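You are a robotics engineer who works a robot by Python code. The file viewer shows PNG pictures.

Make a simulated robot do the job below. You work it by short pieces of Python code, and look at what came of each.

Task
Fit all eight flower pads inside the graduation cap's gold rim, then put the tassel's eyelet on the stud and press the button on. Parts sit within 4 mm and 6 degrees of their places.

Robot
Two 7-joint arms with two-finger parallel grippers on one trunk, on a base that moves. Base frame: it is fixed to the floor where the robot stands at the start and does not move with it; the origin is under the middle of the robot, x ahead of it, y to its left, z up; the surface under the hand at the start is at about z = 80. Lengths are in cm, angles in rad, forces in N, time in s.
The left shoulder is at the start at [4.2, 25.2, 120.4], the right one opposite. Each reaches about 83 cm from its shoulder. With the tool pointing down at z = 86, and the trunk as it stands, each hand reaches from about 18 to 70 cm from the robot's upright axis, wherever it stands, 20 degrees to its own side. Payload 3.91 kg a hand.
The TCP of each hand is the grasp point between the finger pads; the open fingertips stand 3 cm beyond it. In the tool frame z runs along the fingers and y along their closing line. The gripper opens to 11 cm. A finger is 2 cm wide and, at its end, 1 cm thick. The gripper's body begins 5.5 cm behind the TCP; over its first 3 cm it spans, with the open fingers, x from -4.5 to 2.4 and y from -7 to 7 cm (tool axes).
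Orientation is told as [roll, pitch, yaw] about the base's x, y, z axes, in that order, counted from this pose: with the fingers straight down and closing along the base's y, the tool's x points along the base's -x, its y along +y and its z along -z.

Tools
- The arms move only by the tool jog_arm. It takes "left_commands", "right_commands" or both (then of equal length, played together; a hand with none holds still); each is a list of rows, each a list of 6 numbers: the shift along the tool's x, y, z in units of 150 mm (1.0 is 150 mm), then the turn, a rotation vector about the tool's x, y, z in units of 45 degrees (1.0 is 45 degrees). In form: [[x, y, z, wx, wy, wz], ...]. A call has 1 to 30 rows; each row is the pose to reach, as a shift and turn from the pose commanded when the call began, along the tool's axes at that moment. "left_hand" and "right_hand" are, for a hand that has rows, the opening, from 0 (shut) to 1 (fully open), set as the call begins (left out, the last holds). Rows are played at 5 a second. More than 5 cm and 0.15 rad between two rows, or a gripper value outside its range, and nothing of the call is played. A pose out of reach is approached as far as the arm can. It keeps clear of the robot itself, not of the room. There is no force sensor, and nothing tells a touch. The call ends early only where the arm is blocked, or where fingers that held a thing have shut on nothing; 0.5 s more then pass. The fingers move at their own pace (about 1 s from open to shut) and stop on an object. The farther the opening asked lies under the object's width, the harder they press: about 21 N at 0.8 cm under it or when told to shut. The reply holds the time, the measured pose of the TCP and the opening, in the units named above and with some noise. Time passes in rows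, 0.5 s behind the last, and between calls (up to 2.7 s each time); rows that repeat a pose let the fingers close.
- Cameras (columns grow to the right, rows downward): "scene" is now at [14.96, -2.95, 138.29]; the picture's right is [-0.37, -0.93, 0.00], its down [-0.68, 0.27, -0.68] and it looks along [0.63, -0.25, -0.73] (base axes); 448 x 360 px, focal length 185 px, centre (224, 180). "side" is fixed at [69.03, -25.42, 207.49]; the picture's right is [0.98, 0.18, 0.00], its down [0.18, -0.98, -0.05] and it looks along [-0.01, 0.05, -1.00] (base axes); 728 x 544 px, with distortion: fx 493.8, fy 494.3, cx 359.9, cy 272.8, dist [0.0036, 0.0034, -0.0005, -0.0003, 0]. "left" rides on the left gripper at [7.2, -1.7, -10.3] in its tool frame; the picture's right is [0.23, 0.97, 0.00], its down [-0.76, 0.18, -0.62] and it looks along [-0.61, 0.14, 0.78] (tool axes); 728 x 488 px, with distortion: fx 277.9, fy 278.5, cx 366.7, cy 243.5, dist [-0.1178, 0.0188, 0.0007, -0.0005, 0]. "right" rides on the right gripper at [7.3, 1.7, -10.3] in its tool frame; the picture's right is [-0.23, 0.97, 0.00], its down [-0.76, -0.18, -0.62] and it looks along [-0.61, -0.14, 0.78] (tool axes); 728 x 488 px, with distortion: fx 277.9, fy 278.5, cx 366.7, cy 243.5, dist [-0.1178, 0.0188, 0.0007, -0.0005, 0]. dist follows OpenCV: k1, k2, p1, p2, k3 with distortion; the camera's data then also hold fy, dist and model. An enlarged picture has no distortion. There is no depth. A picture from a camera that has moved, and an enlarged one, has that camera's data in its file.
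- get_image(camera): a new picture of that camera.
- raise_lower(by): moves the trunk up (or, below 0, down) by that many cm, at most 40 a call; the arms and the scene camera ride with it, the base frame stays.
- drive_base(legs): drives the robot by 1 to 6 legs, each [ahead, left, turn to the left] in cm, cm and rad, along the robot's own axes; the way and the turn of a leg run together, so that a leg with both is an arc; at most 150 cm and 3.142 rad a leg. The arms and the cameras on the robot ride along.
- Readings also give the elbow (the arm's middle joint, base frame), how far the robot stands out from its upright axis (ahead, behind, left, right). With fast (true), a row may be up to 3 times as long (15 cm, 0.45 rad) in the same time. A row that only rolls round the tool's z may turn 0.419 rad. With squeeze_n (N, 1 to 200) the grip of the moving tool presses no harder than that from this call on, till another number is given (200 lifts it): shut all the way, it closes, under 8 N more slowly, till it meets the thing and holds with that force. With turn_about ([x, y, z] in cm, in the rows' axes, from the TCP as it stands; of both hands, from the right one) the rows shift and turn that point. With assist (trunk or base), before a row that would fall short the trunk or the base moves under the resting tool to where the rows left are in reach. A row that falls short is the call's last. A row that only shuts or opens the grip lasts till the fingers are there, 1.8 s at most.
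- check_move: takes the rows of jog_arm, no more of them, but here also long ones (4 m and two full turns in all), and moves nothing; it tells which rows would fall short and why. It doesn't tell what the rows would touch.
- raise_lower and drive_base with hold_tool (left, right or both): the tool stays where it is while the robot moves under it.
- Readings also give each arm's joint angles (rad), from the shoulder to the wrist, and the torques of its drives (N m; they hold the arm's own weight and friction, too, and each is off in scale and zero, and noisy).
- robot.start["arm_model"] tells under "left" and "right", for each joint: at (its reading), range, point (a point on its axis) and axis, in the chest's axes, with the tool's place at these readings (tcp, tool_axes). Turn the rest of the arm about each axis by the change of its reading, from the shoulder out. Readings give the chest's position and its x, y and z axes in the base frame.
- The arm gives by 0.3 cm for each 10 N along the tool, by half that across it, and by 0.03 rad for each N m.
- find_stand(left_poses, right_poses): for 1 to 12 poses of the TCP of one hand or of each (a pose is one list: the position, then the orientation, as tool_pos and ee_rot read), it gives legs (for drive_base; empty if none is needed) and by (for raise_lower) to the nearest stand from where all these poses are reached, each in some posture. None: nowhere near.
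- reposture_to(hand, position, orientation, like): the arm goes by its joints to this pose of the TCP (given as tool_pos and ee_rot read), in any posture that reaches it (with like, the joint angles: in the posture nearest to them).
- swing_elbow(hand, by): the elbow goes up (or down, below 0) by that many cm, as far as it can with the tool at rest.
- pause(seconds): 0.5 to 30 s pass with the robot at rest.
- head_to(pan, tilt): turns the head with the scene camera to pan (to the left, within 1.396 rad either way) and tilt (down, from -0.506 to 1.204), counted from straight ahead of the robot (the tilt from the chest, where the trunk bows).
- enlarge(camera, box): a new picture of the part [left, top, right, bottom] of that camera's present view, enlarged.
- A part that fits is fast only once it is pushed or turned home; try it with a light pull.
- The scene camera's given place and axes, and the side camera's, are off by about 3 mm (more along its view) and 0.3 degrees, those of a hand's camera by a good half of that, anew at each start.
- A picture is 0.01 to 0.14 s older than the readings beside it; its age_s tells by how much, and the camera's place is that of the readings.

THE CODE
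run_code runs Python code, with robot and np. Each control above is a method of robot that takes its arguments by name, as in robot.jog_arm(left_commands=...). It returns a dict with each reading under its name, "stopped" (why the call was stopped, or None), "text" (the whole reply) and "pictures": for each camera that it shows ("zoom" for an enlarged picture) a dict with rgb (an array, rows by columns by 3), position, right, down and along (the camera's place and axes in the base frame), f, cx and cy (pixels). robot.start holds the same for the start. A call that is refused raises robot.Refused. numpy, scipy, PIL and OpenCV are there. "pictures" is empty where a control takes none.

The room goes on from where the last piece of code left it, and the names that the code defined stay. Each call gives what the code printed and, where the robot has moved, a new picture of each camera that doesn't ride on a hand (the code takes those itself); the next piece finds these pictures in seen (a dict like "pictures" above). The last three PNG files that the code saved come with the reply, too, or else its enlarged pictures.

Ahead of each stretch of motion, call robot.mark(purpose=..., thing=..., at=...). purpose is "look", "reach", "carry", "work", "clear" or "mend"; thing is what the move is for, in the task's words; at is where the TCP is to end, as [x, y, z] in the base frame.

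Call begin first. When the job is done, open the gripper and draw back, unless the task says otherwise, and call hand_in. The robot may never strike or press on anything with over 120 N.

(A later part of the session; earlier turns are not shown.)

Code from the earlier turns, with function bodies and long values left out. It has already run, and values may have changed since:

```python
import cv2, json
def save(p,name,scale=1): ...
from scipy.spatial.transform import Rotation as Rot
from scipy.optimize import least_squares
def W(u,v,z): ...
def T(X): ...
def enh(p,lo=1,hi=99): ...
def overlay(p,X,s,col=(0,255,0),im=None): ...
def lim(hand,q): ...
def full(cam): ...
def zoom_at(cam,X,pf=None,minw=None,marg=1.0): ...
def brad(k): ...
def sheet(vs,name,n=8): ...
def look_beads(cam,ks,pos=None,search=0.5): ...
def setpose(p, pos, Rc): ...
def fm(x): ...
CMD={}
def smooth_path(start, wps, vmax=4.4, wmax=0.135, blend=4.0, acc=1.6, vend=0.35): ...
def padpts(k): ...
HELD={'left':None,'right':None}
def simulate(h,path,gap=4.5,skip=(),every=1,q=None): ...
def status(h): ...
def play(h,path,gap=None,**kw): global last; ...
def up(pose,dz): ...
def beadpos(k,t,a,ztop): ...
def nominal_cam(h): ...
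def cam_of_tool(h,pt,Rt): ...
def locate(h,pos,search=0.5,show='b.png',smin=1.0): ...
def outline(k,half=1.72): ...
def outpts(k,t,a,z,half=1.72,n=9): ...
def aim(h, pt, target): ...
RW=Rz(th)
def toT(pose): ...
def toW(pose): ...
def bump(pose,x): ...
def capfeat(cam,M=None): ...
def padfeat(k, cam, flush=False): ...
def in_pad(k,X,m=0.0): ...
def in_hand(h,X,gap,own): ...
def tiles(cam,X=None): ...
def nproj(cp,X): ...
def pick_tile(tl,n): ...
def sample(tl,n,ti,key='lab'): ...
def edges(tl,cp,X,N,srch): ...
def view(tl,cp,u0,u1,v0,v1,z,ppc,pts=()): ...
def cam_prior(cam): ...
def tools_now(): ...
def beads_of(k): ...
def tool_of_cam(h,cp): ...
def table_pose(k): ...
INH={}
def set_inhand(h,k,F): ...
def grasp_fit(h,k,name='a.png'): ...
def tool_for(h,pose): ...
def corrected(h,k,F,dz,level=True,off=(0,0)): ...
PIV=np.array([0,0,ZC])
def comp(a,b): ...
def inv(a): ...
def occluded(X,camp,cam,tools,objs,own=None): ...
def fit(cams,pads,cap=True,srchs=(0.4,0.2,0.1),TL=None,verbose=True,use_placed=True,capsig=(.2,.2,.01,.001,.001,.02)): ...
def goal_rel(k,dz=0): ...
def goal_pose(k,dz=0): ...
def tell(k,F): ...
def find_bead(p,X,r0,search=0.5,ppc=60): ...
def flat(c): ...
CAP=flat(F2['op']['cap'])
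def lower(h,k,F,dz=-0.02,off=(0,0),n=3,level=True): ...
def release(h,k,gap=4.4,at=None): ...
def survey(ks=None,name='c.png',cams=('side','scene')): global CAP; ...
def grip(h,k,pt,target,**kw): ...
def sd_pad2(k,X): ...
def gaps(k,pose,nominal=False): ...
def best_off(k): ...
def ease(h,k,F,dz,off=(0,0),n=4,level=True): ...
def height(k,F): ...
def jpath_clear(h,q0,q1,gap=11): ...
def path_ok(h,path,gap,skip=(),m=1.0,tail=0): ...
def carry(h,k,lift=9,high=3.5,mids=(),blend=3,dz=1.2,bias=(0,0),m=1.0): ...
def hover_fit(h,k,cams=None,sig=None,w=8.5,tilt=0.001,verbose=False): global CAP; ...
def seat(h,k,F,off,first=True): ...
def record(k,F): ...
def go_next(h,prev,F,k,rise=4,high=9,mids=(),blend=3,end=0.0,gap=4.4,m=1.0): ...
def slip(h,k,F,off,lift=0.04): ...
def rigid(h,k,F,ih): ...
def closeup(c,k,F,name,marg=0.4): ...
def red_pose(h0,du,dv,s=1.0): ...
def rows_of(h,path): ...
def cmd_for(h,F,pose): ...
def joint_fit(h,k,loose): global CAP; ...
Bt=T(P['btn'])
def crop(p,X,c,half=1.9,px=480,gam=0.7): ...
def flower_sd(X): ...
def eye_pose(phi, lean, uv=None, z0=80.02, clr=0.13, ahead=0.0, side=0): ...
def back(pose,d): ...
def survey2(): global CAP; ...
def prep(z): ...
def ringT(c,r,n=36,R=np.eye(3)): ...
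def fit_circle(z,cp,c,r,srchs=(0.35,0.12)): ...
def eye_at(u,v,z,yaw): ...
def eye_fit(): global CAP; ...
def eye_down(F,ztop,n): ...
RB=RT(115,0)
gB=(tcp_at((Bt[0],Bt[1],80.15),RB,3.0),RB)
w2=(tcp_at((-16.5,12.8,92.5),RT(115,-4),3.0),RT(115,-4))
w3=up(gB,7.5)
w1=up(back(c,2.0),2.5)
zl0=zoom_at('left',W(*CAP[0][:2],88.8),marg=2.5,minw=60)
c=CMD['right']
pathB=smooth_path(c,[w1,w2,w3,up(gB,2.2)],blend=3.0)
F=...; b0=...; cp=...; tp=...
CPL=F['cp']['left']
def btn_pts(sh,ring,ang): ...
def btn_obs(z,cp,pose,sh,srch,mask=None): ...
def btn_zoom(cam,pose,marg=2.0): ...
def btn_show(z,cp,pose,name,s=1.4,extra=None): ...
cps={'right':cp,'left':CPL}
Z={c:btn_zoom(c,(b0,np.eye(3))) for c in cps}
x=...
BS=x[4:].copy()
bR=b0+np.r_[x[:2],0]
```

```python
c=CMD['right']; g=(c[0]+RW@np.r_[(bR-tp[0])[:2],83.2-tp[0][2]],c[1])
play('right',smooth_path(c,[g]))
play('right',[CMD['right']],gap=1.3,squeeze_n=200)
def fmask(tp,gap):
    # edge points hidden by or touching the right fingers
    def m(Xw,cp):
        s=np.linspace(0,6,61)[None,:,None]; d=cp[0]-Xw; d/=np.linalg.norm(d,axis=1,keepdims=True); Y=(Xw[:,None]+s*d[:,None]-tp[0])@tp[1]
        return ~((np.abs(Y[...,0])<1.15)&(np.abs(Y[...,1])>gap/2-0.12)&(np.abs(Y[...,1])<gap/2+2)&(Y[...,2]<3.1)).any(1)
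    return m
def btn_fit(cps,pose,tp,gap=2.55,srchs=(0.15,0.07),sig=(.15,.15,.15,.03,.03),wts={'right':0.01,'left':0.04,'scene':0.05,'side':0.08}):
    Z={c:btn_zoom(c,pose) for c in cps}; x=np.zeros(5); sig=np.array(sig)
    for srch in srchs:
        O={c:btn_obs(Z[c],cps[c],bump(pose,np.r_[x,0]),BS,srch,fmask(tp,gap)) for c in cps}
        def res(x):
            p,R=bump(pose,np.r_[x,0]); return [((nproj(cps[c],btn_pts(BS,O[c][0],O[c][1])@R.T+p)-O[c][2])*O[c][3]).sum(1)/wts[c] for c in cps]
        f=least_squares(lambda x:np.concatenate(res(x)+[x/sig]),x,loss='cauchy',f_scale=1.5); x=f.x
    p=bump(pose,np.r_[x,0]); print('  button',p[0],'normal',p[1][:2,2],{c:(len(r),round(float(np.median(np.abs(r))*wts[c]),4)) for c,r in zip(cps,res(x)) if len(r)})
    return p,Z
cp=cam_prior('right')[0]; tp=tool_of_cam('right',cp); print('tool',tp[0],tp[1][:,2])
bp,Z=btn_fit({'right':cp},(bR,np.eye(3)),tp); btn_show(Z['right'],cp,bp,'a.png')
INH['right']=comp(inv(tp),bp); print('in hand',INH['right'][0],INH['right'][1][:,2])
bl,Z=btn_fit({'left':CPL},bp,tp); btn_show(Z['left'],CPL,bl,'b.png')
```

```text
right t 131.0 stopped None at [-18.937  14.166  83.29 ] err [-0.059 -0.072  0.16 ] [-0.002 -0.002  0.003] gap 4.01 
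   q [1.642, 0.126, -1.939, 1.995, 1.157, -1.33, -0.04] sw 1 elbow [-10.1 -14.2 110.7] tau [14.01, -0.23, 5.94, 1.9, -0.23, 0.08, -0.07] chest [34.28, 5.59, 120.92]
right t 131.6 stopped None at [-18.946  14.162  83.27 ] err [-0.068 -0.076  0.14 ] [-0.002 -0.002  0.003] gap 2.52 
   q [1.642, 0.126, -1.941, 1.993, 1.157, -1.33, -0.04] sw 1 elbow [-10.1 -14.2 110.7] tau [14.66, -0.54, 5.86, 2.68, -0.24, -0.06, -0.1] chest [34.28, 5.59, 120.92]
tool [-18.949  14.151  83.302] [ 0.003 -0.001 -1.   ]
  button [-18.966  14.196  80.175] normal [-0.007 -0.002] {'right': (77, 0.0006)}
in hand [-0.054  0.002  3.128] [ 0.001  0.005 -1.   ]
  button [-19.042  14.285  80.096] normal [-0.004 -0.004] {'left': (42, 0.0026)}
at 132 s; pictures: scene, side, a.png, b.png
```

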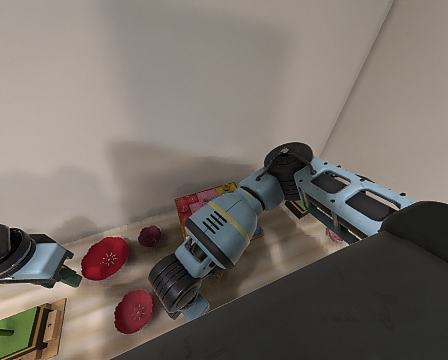

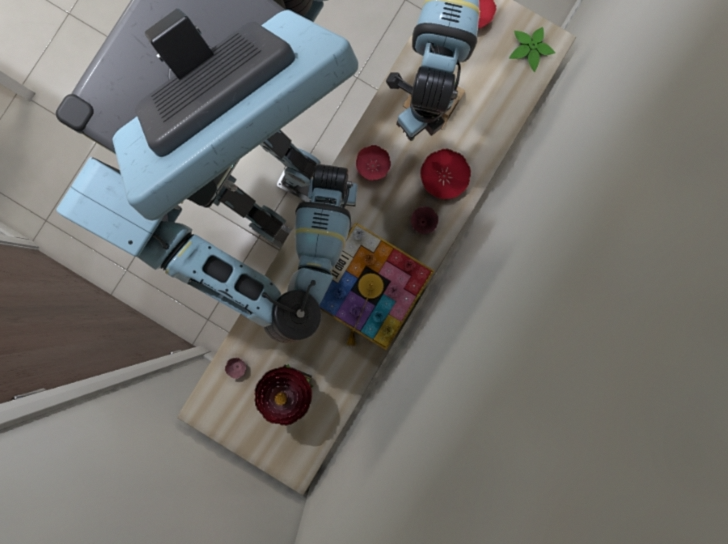

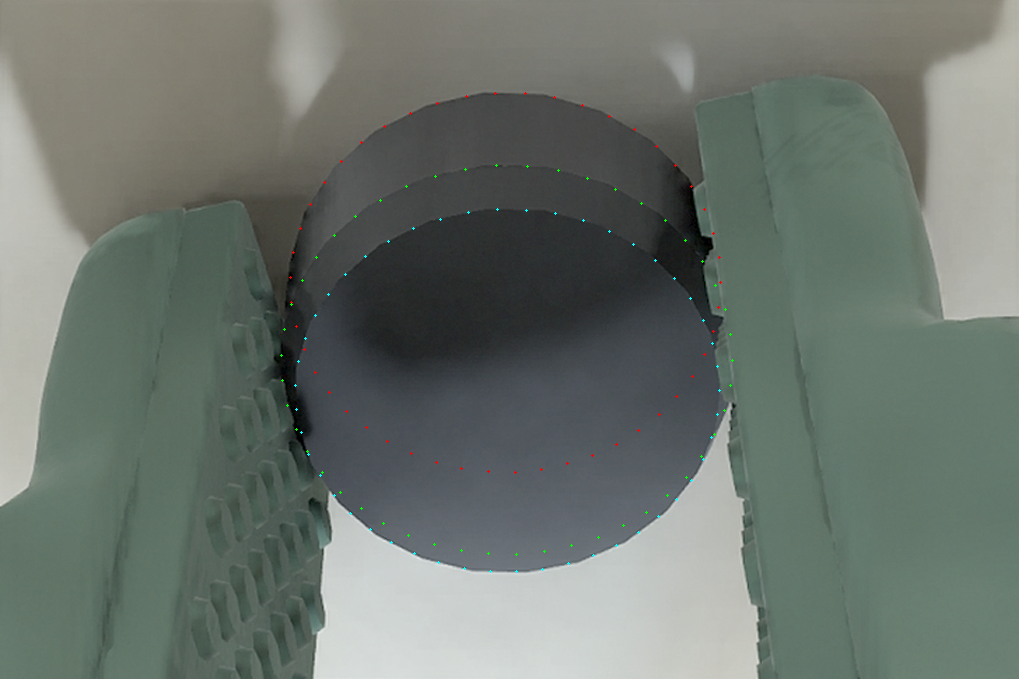

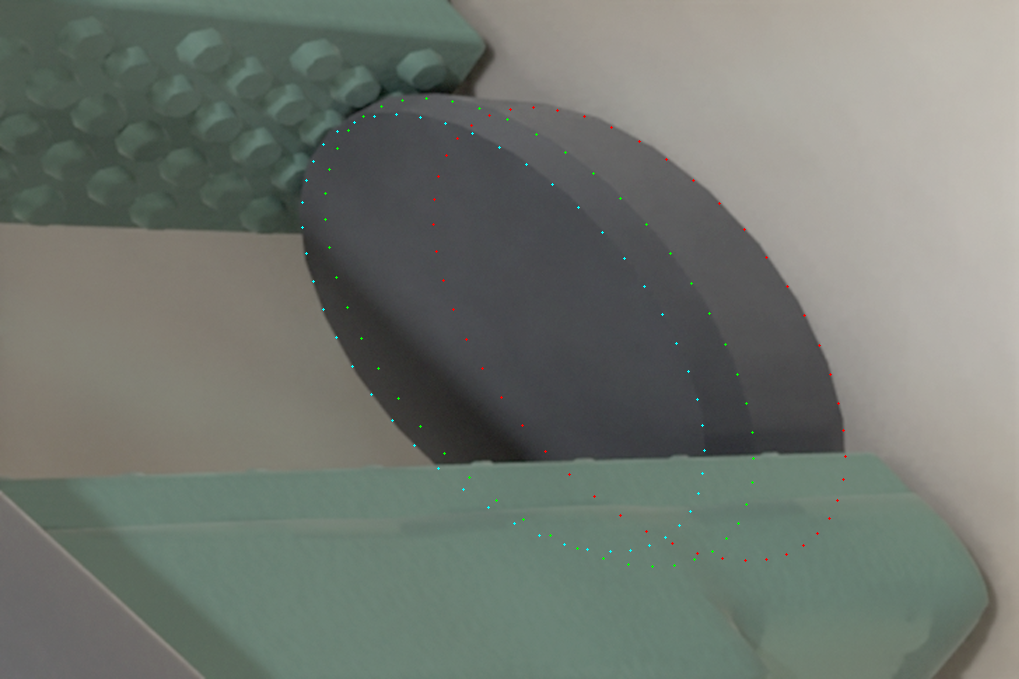

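```python
BS=np.array([1.293,0.9,1.194,1.21])
bp,Z=btn_fit({'right':cp},(bR,np.eye(3)),tp); INH['right']=comp(inv(tp),(bp[0],np.eye(3))); print(INH['right'][0])
a_=np.linspace(0,2*np.pi,12,endpoint=False); HELD['right']=np.r_[btn_pts(BS,np.zeros(12,int),a_),btn_pts(BS,np.full(12,2),a_)]@INH['right'][1].T+INH['right'][0]
c=CMD['right']; S=CAP[0][:2]
def over(z): return (W(S[0],S[1],z)-RB@INH['right'][0],RB)
hov=over(89.9)
pathC=smooth_path(c,[up(c,12.5),over(92.6),hov],blend=4.0)
if path_ok('right',pathC,2.6,m=1.2,tail=3):
    robot.mark(purpose='carry',thing='button',at=over(88.65)[0].tolist())
    play('right',pathC)
    def button_fit(names=('a.png','b.png'),held=True,pose=None,gap=2.55):
        global CAP
        F=fit(['right','scene','side','left'],{},srchs=(0.3,0.15),capsig=(.1,.1,.05,.003,.003,.01),verbose=False); cap=F['op']['cap']; CAP=flat(cap); cp=F['cp']['right']; tp=tool_of_cam('right',cp)
        stud=cap[0]+cap[1]@np.array([0,0,89.4]); e=comp(tp,INH['right']) if pose is None else pose
        print('cap',cap[0]+cap[1]@PIV,np.degrees(Rot.from_matrix(cap[1]).as_rotvec()),'tool',tp[0],'vs cmd',tp[0]-T(CMD['right'][0]),'\nrigid',e[0]-stud,'normal',e[1][:2,2])
        b1,_=btn_fit({'right':cp},e,tp,gap); b,Z=btn_fit({k:F['cp'][k] for k in('right','left')},b1,tp,gap)
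        print('right only',b1[0]-stud,'both',b[0]-stud,'in hand',comp(inv(tp),b1)[0])
        ex=np.r_[ringT(stud,.27,14)[0],ringT(stud-[0,0,.2],.4,14)[0],ringT(stud+[-.075,-.027,-.75],1.1,40)[0],ringT(stud-[0,0,1.55],1.1,40)[0]]
        for k,n in zip(('right','left'),names): btn_show(Z[k],F['cp'][k],b,n,extra=ex)
        F['btn']=b; F['btn1']=b1; F['tp']=tp; F['stud']=stud; return F
    F=button_fit(); save(full('right'),'c.png',1.3)
```

```text
button [-18.974  14.228  80.121] normal [-0.006 -0.003] {'right': (77, 0.001)}
[-0.086 -0.005  3.182]
rows 12 hand roses 3.3 arm roses 10.5 held roses 3.1 j4 0.38 sw 5 every row is in reach
right t 134.4 stopped None at [ 0.059 -0.053 93.27 ] err [-0.059 -0.061  0.188] [-0.002 -0.002  0.003] gap 2.5 
   q [1.836, 0.555, -1.738, 1.789, 1.47, -1.388, -0.761] sw 5 elbow [-12.3 -27.6 118. ] tau [18.41, 0.53, 6.73, 0.18, -0.21, -0.02, -0.09] chest [34.2, 5.67, 121.15]
cap [ 0.09   0.087 87.166] [ 0.063  0.16  -0.41 ] tool [ 0.022 -0.014 93.297] vs cmd [-0.097 -0.022  0.215] 
rigid [-0.112 -0.023  0.739] normal [0.004 0.   ]
  button [-0.022  0.062 90.107] normal [ 0.001 -0.001] {'right': (76, 0.0009)}
  button [-0.024  0.072 90.088] normal [ 0.001 -0.002] {'right': (75, 0.0013), 'left': (65, 0.0072)}
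right only [-0.118 -0.023  0.73 ] both [-0.12  -0.012  0.712] in hand [-0.089  0.001  3.19 ]
at 134 s; pictures: scene, side, a.png, b.png, c.png
```

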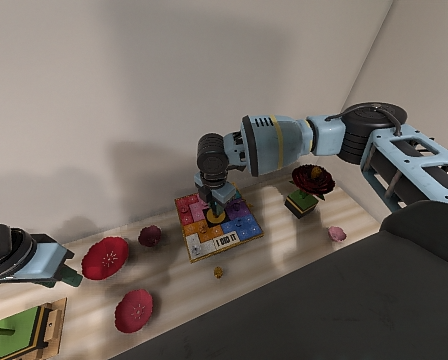

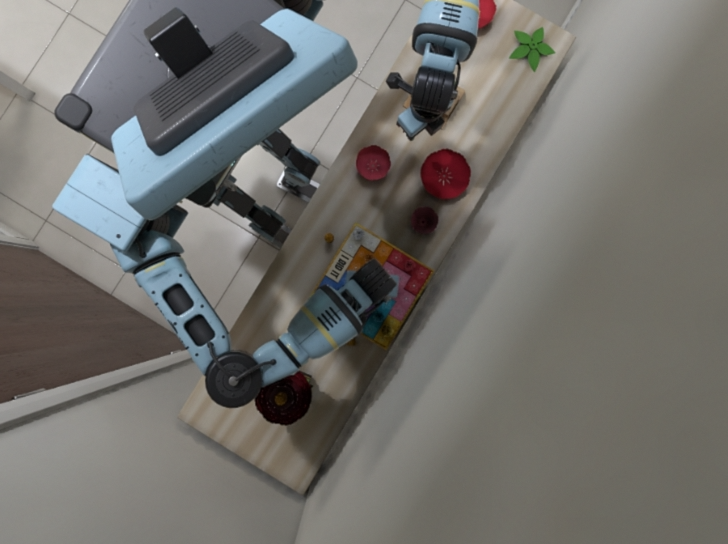

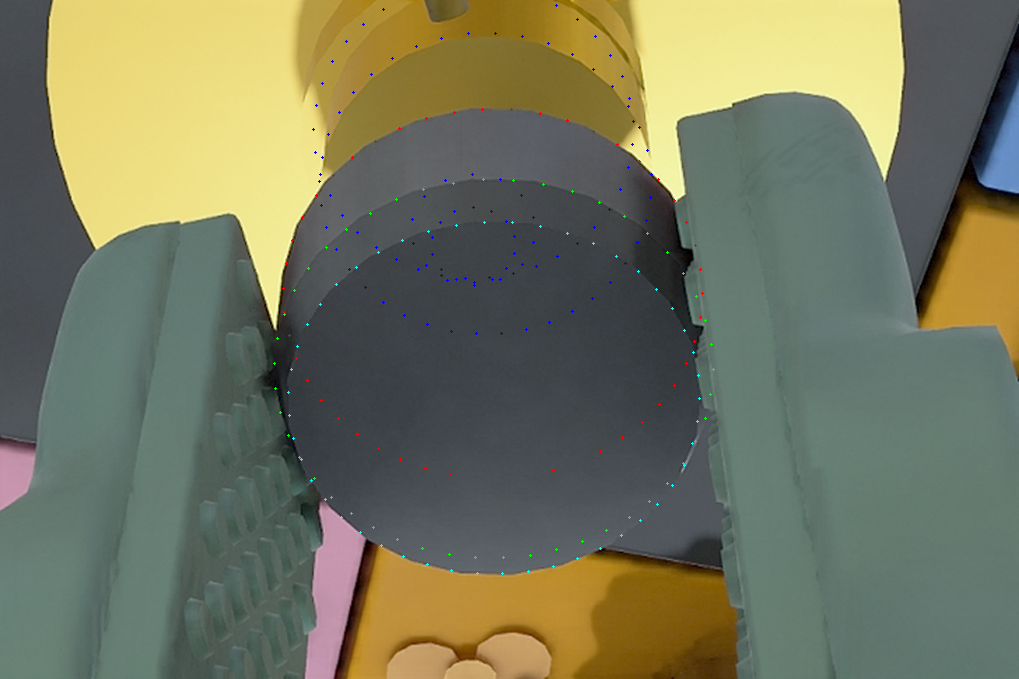

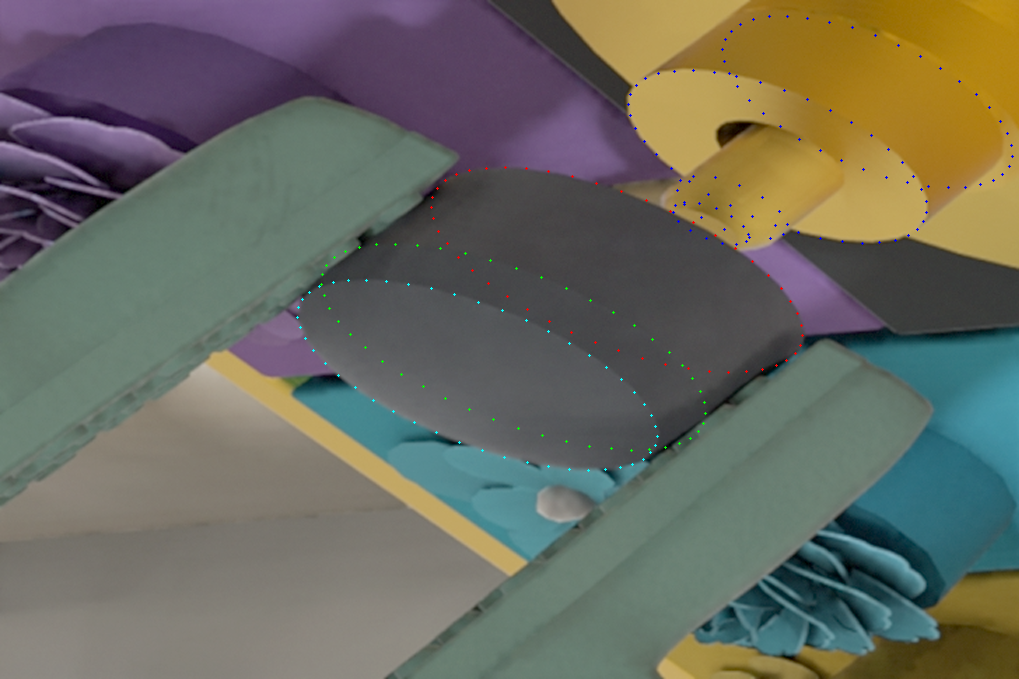

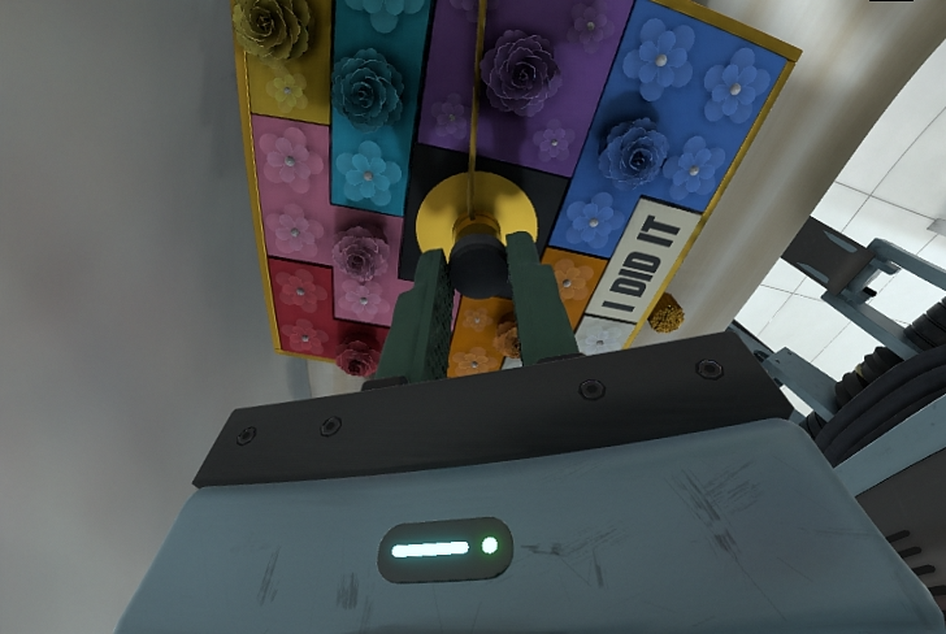

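```python
def btn_down(F,dz,n,gain=1.0):
    d=np.r_[gain*(F['stud']-F['btn'][0])[:2],0]; c=CMD['right']
    play('right',[(c[0]+RW@d+[0,0,-dz*s],c[1]) for s in np.linspace(0,1,n+1)[1:]])
btn_down(F,0.68,2)
F=button_fit()
```

```text
right t 135.1 stopped None at [ 0.064 -0.094 92.51 ] err [-0.174 -0.115  0.108] [-0.002 -0.002  0.004] gap 2.5 
   q [1.822, 0.552, -1.744, 1.777, 1.459, -1.377, -0.768] sw 5 elbow [-12.5 -27.4 117.6] tau [17.69, 1.19, 7.14, 0.37, -0.28, 0.01, -0.1] chest [34.21, 5.67, 121.15]
cap [ 0.089  0.088 87.166] [ 0.055  0.136 -0.408] tool [ 0.19  -0.046 92.556] vs cmd [-0.049 -0.066  0.154] 
rigid [ 0.056 -0.053 -0.002] normal [ 0.005 -0.001]
  button [ 0.155  0.02  89.4  ] normal [-0.003 -0.004] {'right': (73, 0.0017)}
  button [ 0.144  0.043 89.355] normal [ 0.001 -0.004] {'right': (73, 0.0022), 'left': (65, 0.0079)}
right only [ 0.061 -0.066  0.024] both [ 0.049 -0.043 -0.022] in hand [-0.073 -0.003  3.156]
at 135 s; pictures: scene, side, a.png, b.png
```

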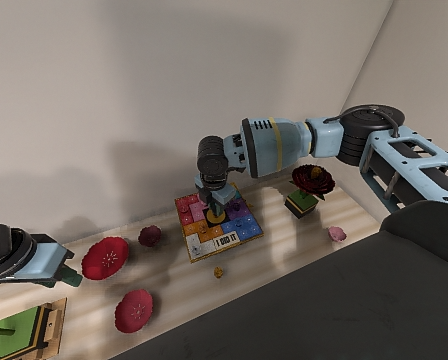

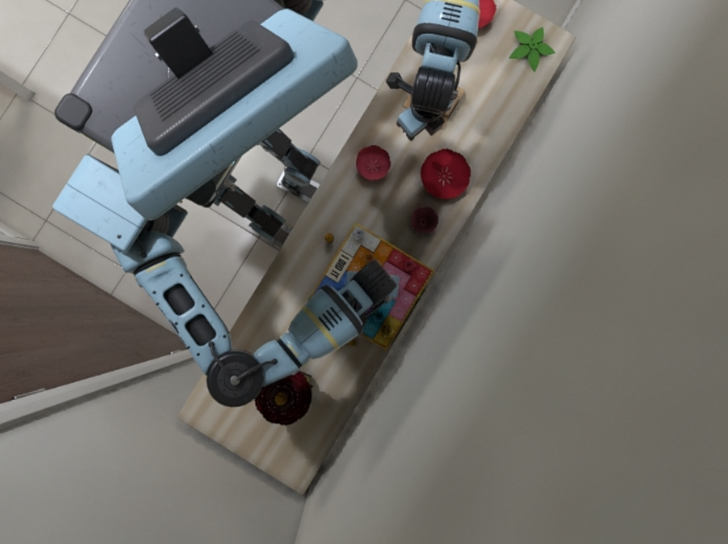

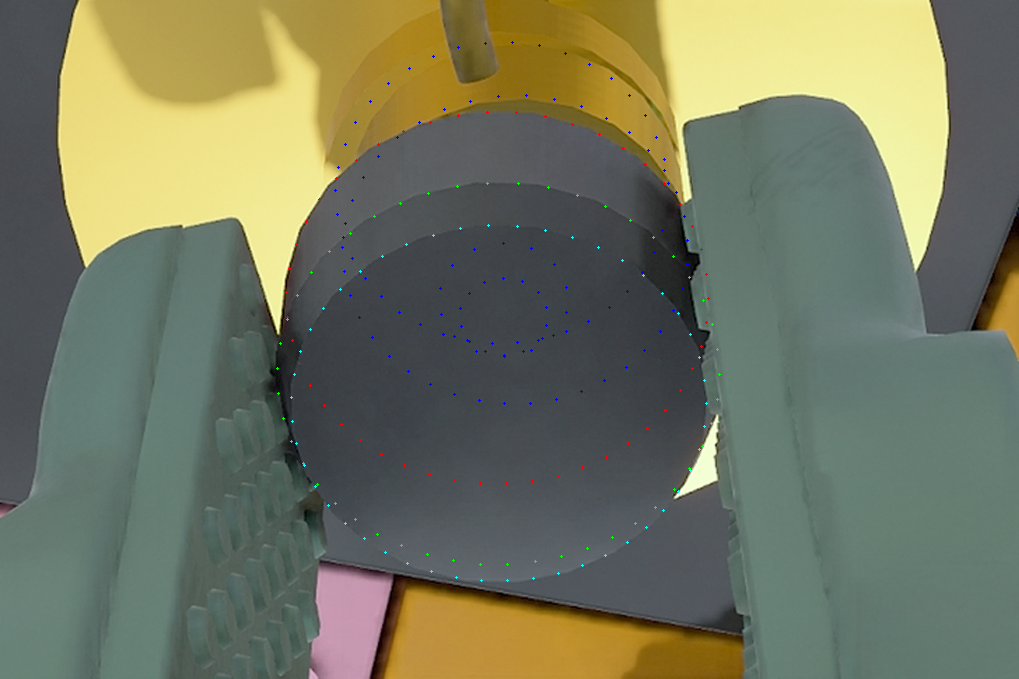

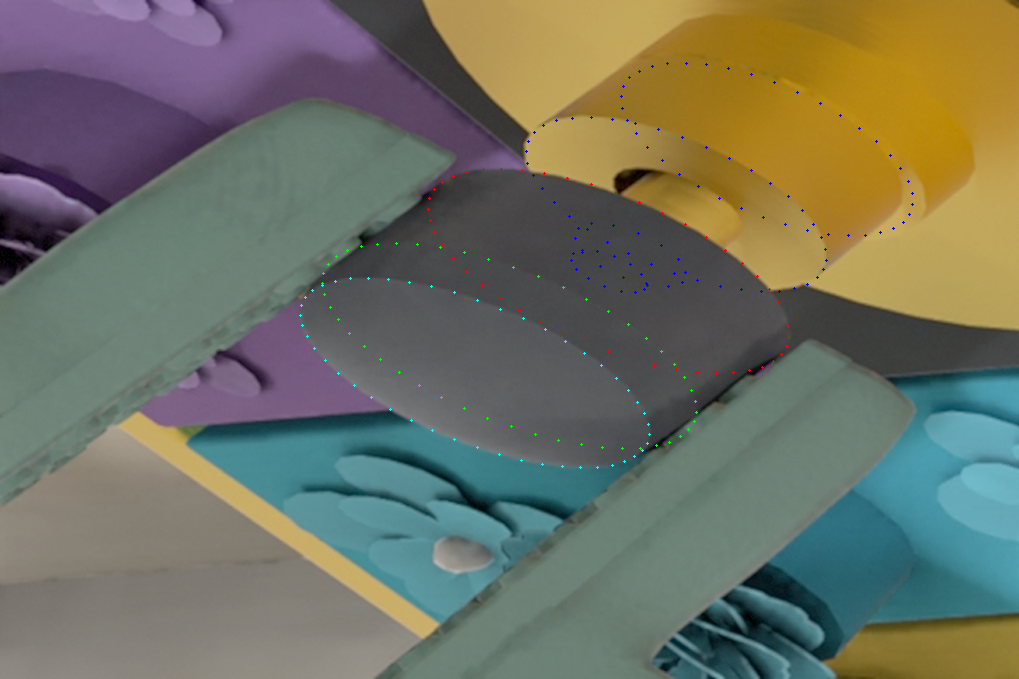

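```python
robot.mark(purpose='work',thing='button',at=up(CMD['right'],-0.75)[0].tolist())
tau0=np.array([17.69, 1.19, 7.14, 0.37, -0.28, 0.01, -0.1])
btn_down(F,1.0,4,gain=0.8)
F=button_fit()
```

```text
right t 136.1 stopped None at [ 0.09   0.034 91.82 ] err [-0.109 -0.022  0.418] [-0.004 -0.     0.003] gap 2.5 
   q [1.808, 0.545, -1.747, 1.766, 1.447, -1.37, -0.768] sw 5 elbow [-12.5 -27.2 117.2] tau [14.6, -0.09, 5.17, 0.14, -0.45, 0.46, -0.14] chest [33.94, 5.62, 121.12]
cap [ 0.097  0.105 87.158] [ 0.014  0.142 -0.384] tool [ 0.133  0.049 91.857] vs cmd [-0.066 -0.006  0.455] 
rigid [-0.008  0.014 -0.693] normal [0.005 0.002]
  button [ 0.092  0.117 88.673] normal [-0.002 -0.001] {'right': (74, 0.0013)}
  button [ 0.092  0.117 88.67 ] normal [-0.001 -0.   ] {'right': (73, 0.0014), 'left': (65, 0.004)}
right only [-0.01   0.012 -0.695] both [-0.011  0.013 -0.698] in hand [-0.085 -0.003  3.183]
at 136 s; pictures: scene, side, a.png, b.png
```

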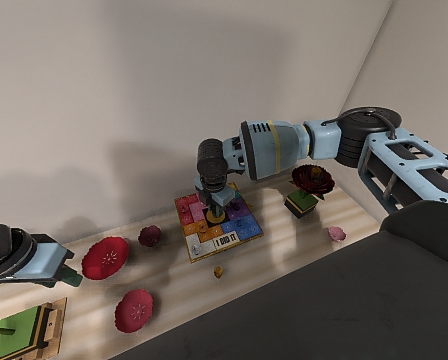

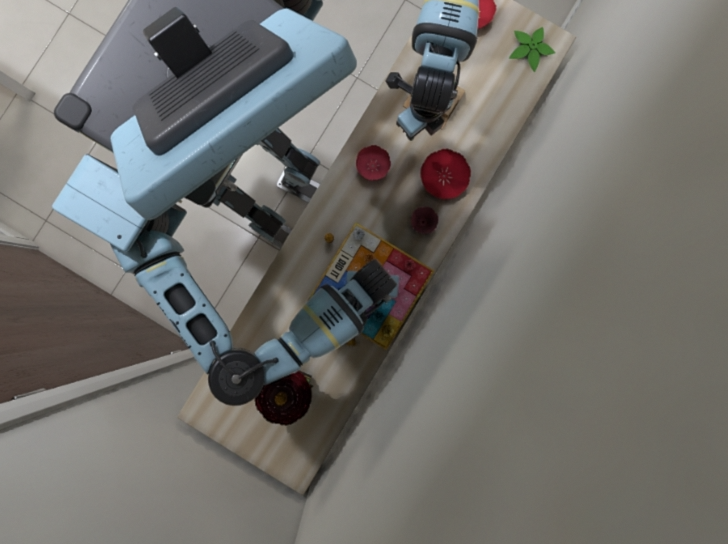

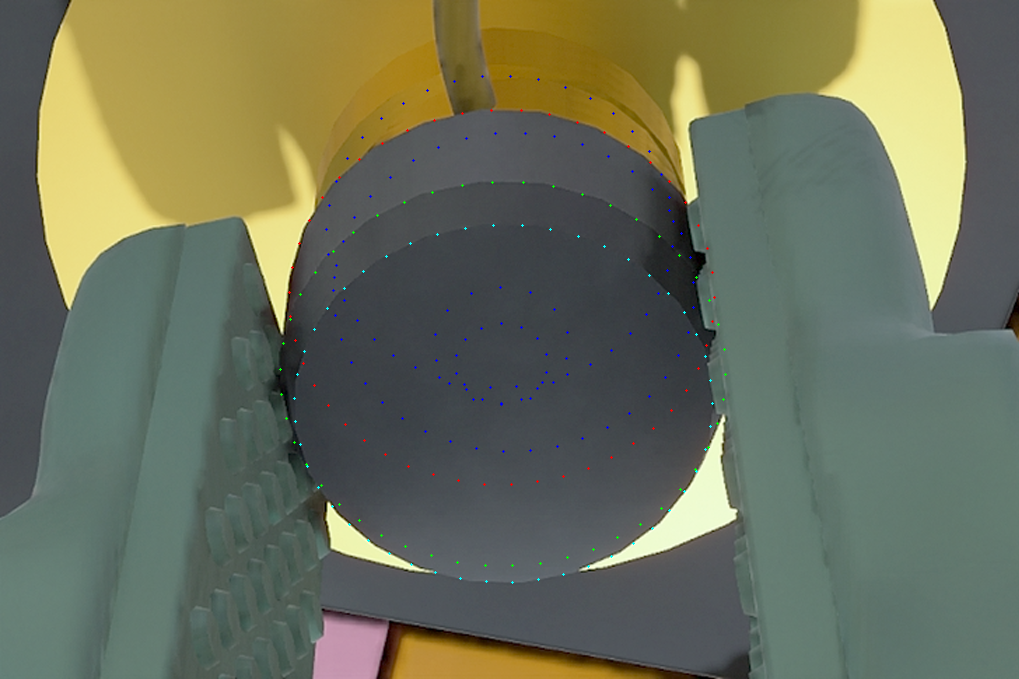

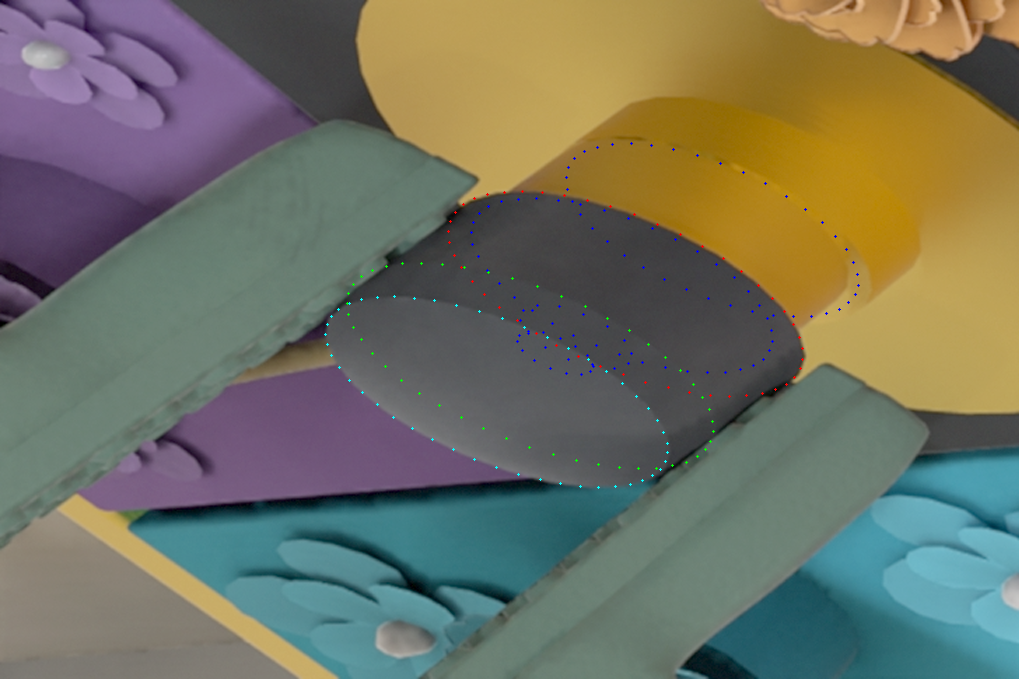

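```python
btn_down(F,0.5,3,gain=0)
F=button_fit()
```

```text
right t 137.2 stopped None at [ 0.108 -0.013 91.53 ] err [-0.091 -0.068  0.628] [-0.006 -0.002  0.001] gap 2.5 
   q [1.805, 0.543, -1.747, 1.763, 1.443, -1.37, -0.766] sw 5 elbow [-12.3 -27.3 117. ] tau [11.8, -0.67, 3.18, -0.42, -0.7, 1.1, -0.17] chest [34.09, 5.77, 121.13]
cap [ 0.102  0.112 87.15 ] [ 0.018  0.179 -0.381] tool [ 0.135  0.077 91.696] vs cmd [-0.064  0.021  0.795] 
rigid [-0.01   0.032 -0.846] normal [0.004 0.003]
  button [ 0.099  0.121 88.671] normal [0.002 0.002] {'right': (73, 0.0011)}
  button [ 0.097  0.126 88.658] normal [0.002 0.001] {'right': (73, 0.0011), 'left': (65, 0.0056)}
right only [-0.01   0.009 -0.689] both [-0.012  0.014 -0.702] in hand [-0.065  0.005  3.025]
at 137 s; pictures: scene, side, a.png, b.png
```

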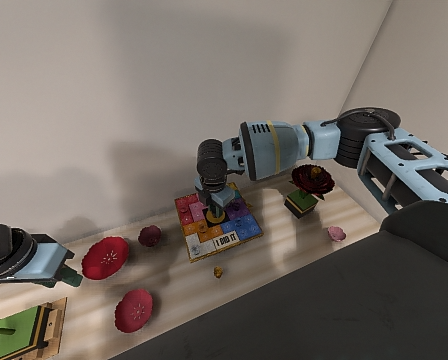

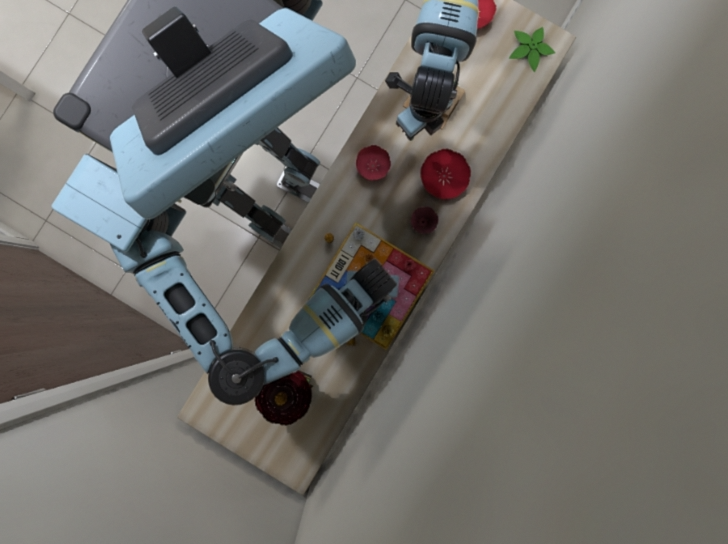

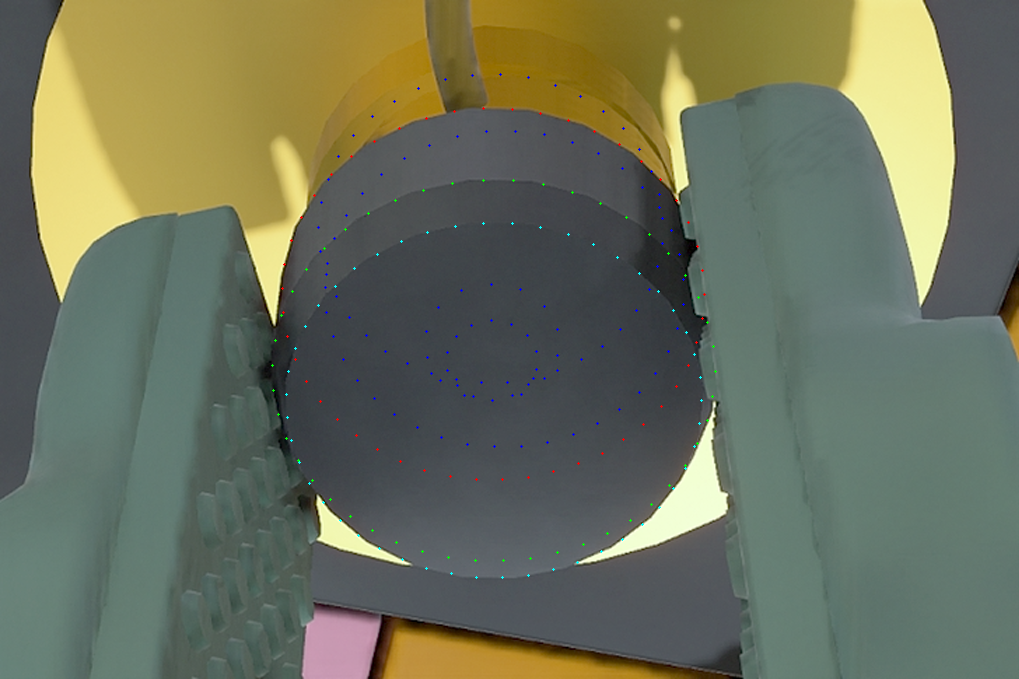

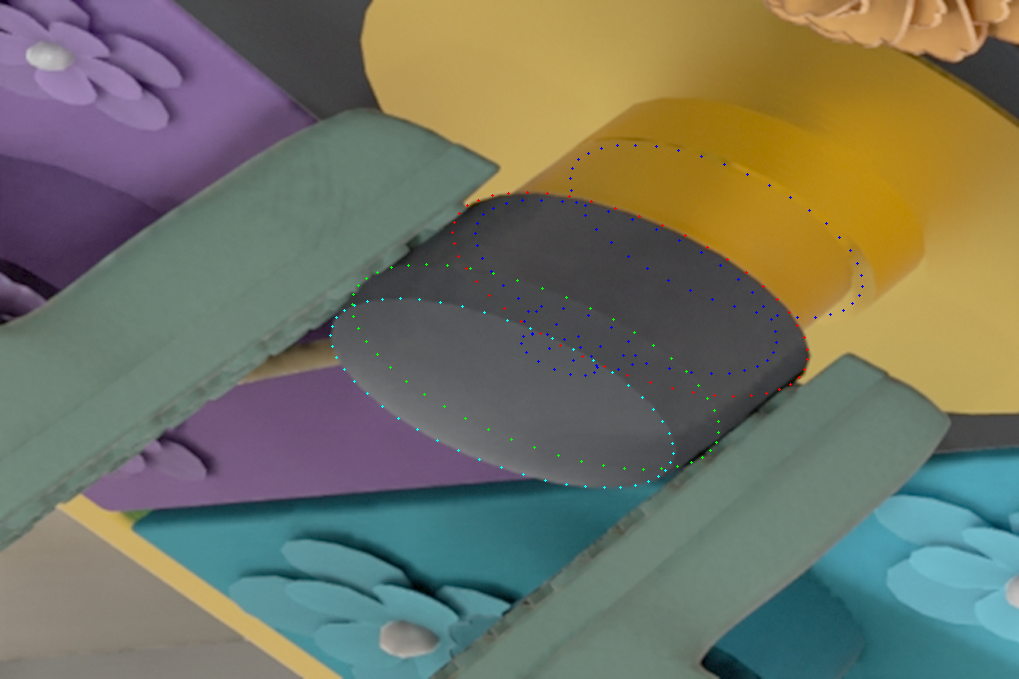

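```python
INH['right']=comp(inv(F['tp']),F['btn'])
robot.mark(purpose='work',thing='button',at=up(CMD['right'],0.98)[0].tolist())
btn_down(F,-0.98,4,gain=0)
F=button_fit()
```

```text
right t 138.4 stopped None at [ 0.112  0.032 91.81 ] err [-0.087 -0.024 -0.072] [-0.002 -0.002  0.004] gap 2.48 
   q [1.806, 0.548, -1.744, 1.772, 1.443, -1.372, -0.764] sw 5 elbow [-12.4 -27.3 117.1] tau [20.24, 1.78, 8.52, 0.5, -0.14, -0.1, -0.16] chest [34.03, 5.66, 121.18]
cap [ 0.12   0.091 87.291] [ 0.169  0.101 -0.27 ] tool [ 0.146  0.042 91.833] vs cmd [-0.053 -0.013 -0.049] 
rigid [-0.016  0.015 -0.707] normal [ 0.002 -0.001]
  button [ 0.116  0.096 88.819] normal [ 0.    -0.002] {'right': (73, 0.001)}
  button [ 0.116  0.097 88.814] normal [ 0.    -0.002] {'right': (73, 0.0012), 'left': (65, 0.0045)}
right only [-0.007  0.011 -0.683] both [-0.007  0.013 -0.687] in hand [-0.063 -0.001  3.014]
at 139 s; pictures: scene, side, a.png, b.png
```

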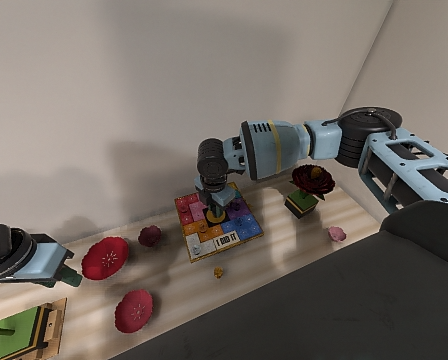

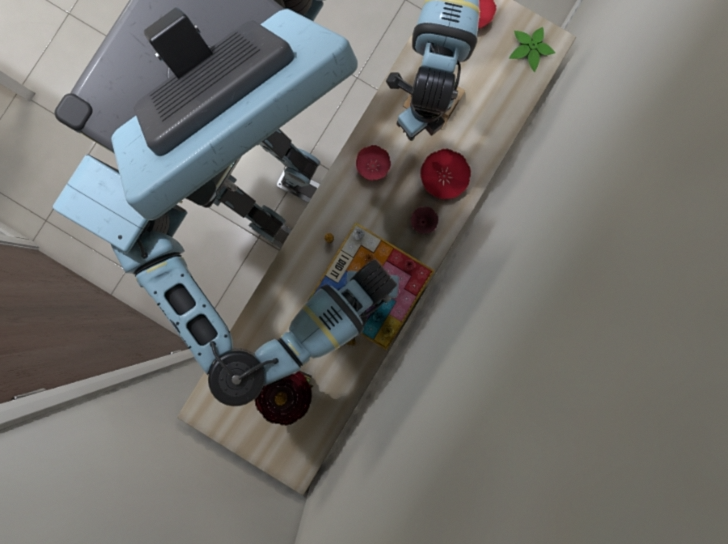

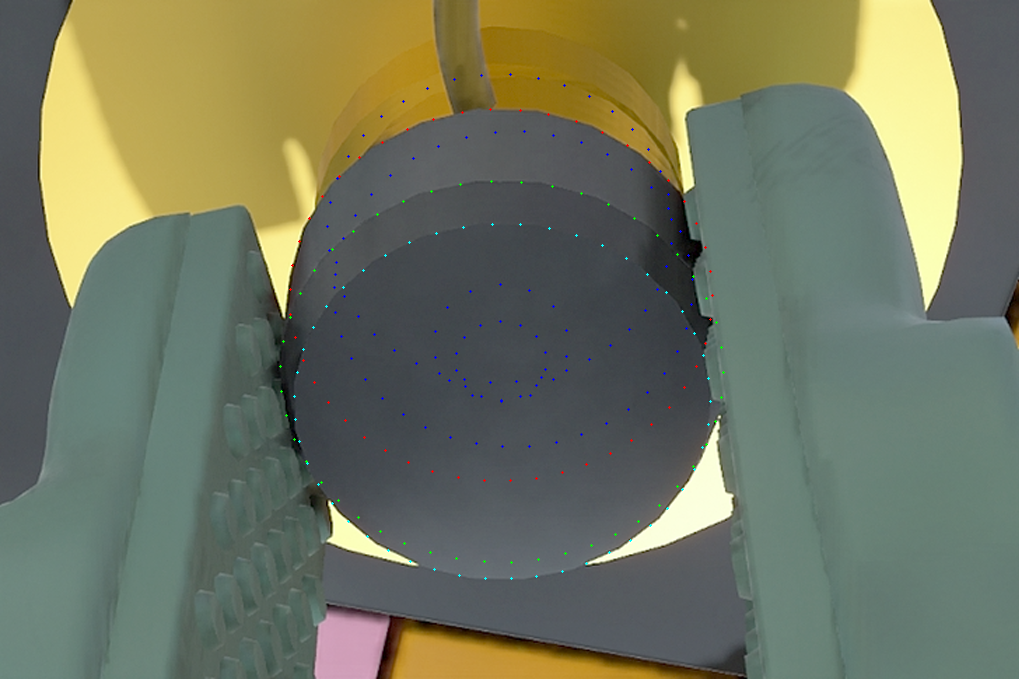

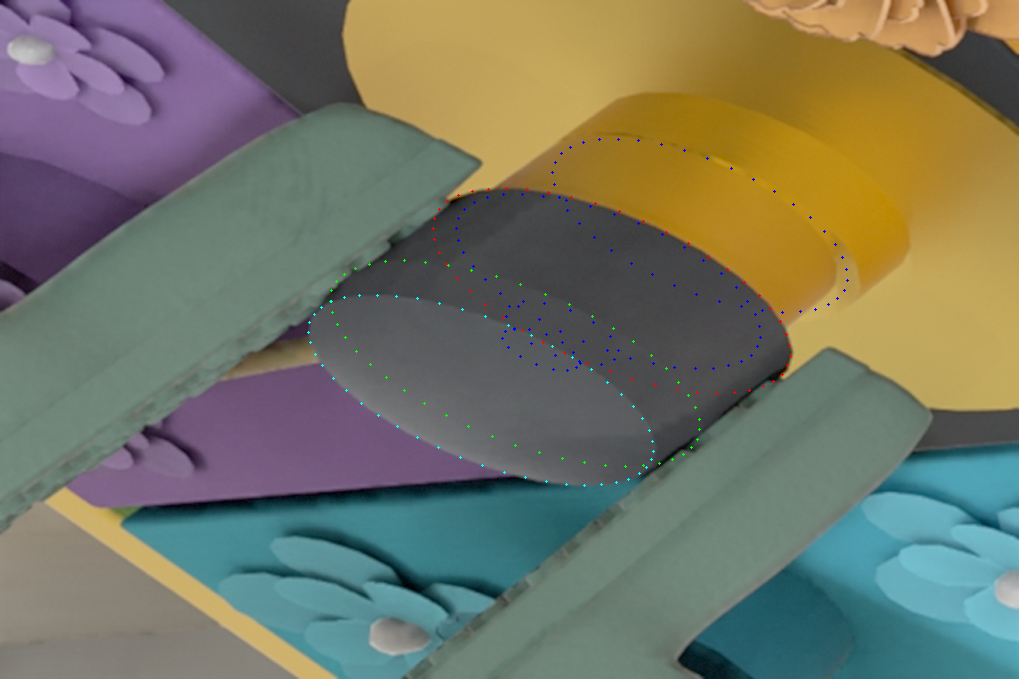

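```python
HELD['right']=None
c=up(CMD['right'],-0.38); park=(W(-17,-8,103),RB)
pathD=smooth_path(c,[up(c,7.5),park],blend=3.5)
if path_ok('right',pathD,3.8,m=0.6):
    robot.mark(purpose='work',thing='button',at=c[0].tolist())
    btn_down(F,0.38,2,gain=0)
    release('right','button',gap=3.8,at=park[0])
    play('right',pathD)
    survey2()
```

```text
rows 9 hand roses 1.1 arm rwall 10.5 held - j4 0.00 sw 3 every row is in reach
right t 139.6 stopped None at [ 0.181  0.048 91.58 ] err [-0.018 -0.008  0.078] [-0.005 -0.004  0.002] gap 2.48 
   q [1.803, 0.545, -1.745, 1.77, 1.44, -1.37, -0.764] sw 5 elbow [-12.2 -27.4 117.1] tau [18.02, 0.72, 7.28, 1.11, 0.11, -0.06, -0.09] chest [34.01, 5.66, 121.2]
right t 140.5 stopped None at [ 0.174  0.206 91.55 ] err [-0.025  0.15   0.048] [0.004 0.004 0.003] gap 3.77 
   q [1.801, 0.545, -1.744, 1.763, 1.447, -1.368, -0.771] sw 5 elbow [-12.  -27.3 117.1] tau [17.89, 0.56, 7.03, 0.11, -0.2, -0.01, -0.16] chest [34.01, 5.67, 121.19]
right t 143.3 stopped None at [-16.968  -8.01  103.04 ] err [ 0.032 -0.01   0.04 ] [0.004 0.004 0.003] gap 3.77 
   q [2.021, 0.981, -1.637, 2.508, 1.644, -1.536, -0.485] sw 3 elbow [-21.2 -38.8 123.1] tau [11.63, -0.67, 5.23, -0.83, -0.27, -0.04, -0.13] chest [34.0, 5.68, 121.21]
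cap [0.125 0.146 0.   ] [ 0.001  0.148 -0.232]
['sib1', 'sib2', 'sib3', 'sib4', 'scb1', 'scb2', 'scb3', 'scb4']  pink offset [-0.01  -0.032 -0.02 ] yaw 0.44 corners [-0.048 -0.069] [0.035 0.013] bottom above floor -0.04 0.02
['sib1', 'sib2', 'scb1', 'scb2']  cyan offset [ 0.011  0.03  -0.008] yaw -0.08 corners [0.005 0.028] [0.02  0.033] bottom above floor -0.02 0.0
['sib1', 'sib2', 'sib3', 'sib4', 'scb1', 'scb2', 'scb3', 'scb4']  blue offset [-0.043 -0.076 -0.033] yaw 0.03 corners [-0.042 -0.079] [-0.037 -0.076] bottom above floor -0.06 -0.02
['sib1', 'sib2', 'sib3', 'sib4', 'scb1', 'scb2', 'scb3', 'scb4']  purple offset [-0.095  0.043 -0.029] yaw 0.13 corners [-0.101  0.033] [-0.085  0.049] bottom above floor -0.04 -0.01
['sib1', 'sib2', 'scb1', 'scb2']  white offset [-0.086  0.066 -0.081] yaw 0.02 corners [-0.085  0.069] [-0.082  0.071] bottom above floor -0.11 -0.06
['sib1', 'sib2', 'scb1', 'scb2']  yellow offset [ 0.024  0.06  -0.006] yaw 0.49 corners [-0.004  0.042] [0.056 0.071] bottom above floor -0.03 0.01
['sib1', 'sib2', 'sib3', 'sib4', 'scb1', 'scb2', 'scb4']  orange offset [-0.018 -0.037 -0.033] yaw 0.16 corners [-0.028 -0.051] [ 0.002 -0.031] bottom above floor -0.06 -0.0
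['sib1', 'sib2', 'sib3', 'scb1', 'scb2', 'scb3']  red offset [-0.038  0.075 -0.009] yaw 0.00 corners [-0.036  0.077] [-0.035  0.078] bottom above floor -0.03 0.01
at 143 s; pictures: scene, side, c.png
```

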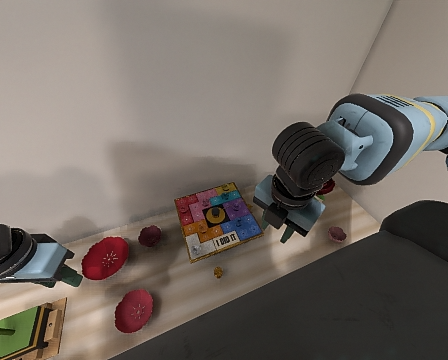

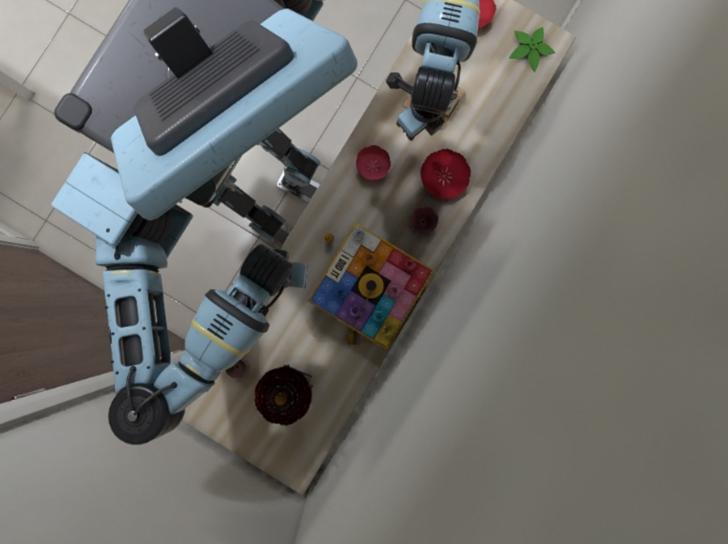

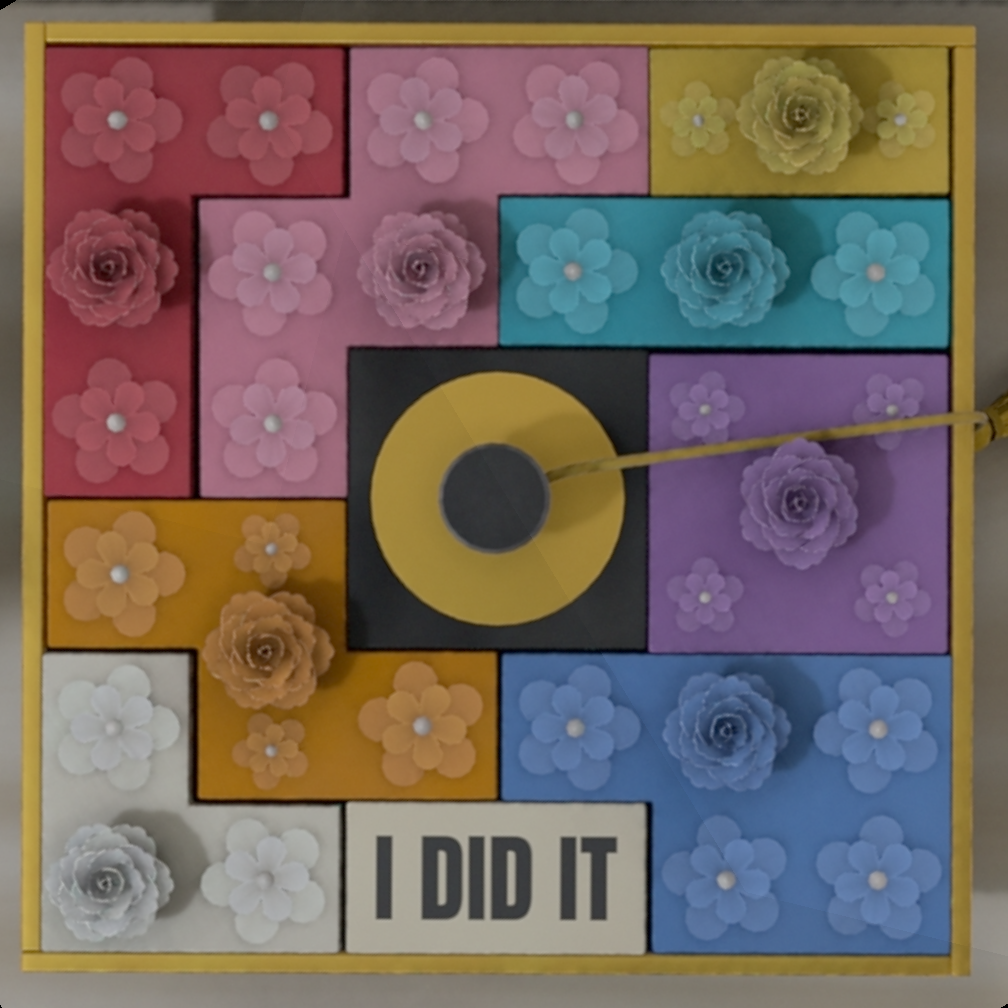

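```python
F=fit(['scene','side','left'],{},srchs=(0.3,0.15),capsig=(.1,.1,.05,.003,.003,.01),verbose=False); cap=F['op']['cap']; stud=cap[0]+cap[1]@np.array([0,0,89.4])
b,Z=btn_fit({k:F['cp'][k] for k in('left','scene','side')},(stud-[0,0,.7],np.eye(3)),toT(CMD['right']),3.8)
print('button - stud top',b[0]-stud)
z=zoom_at('left',W(*stud),marg=3.5,minw=60); z['rgb']=enh(z,0.5,99.5); save(z,'a.png',1.3)
z=zoom_at('scene',W(0,-3,86),marg=15); save(z,'b.png',2.0)
s0=robot.start['pictures']['side']['rgb']; s1=full('side')['rgb']
save(cv2.resize(np.ascontiguousarray(np.concatenate([s0[:500,170:590],s1[:500,170:590]],1)).astype(np.uint8),None,fx=1.7,fy=1.7,interpolation=cv2.INTER_CUBIC),'c.png')
```

```text
button [ 0.138  0.135 88.634] normal [0.003 0.001] {'left': (66, 0.0052), 'scene': (63, 0.0044), 'side': (74, 0.01)}
button - stud top [ 0.005 -0.011 -0.73 ]
at 143 s; pictures: a.png, b.png, c.png
```

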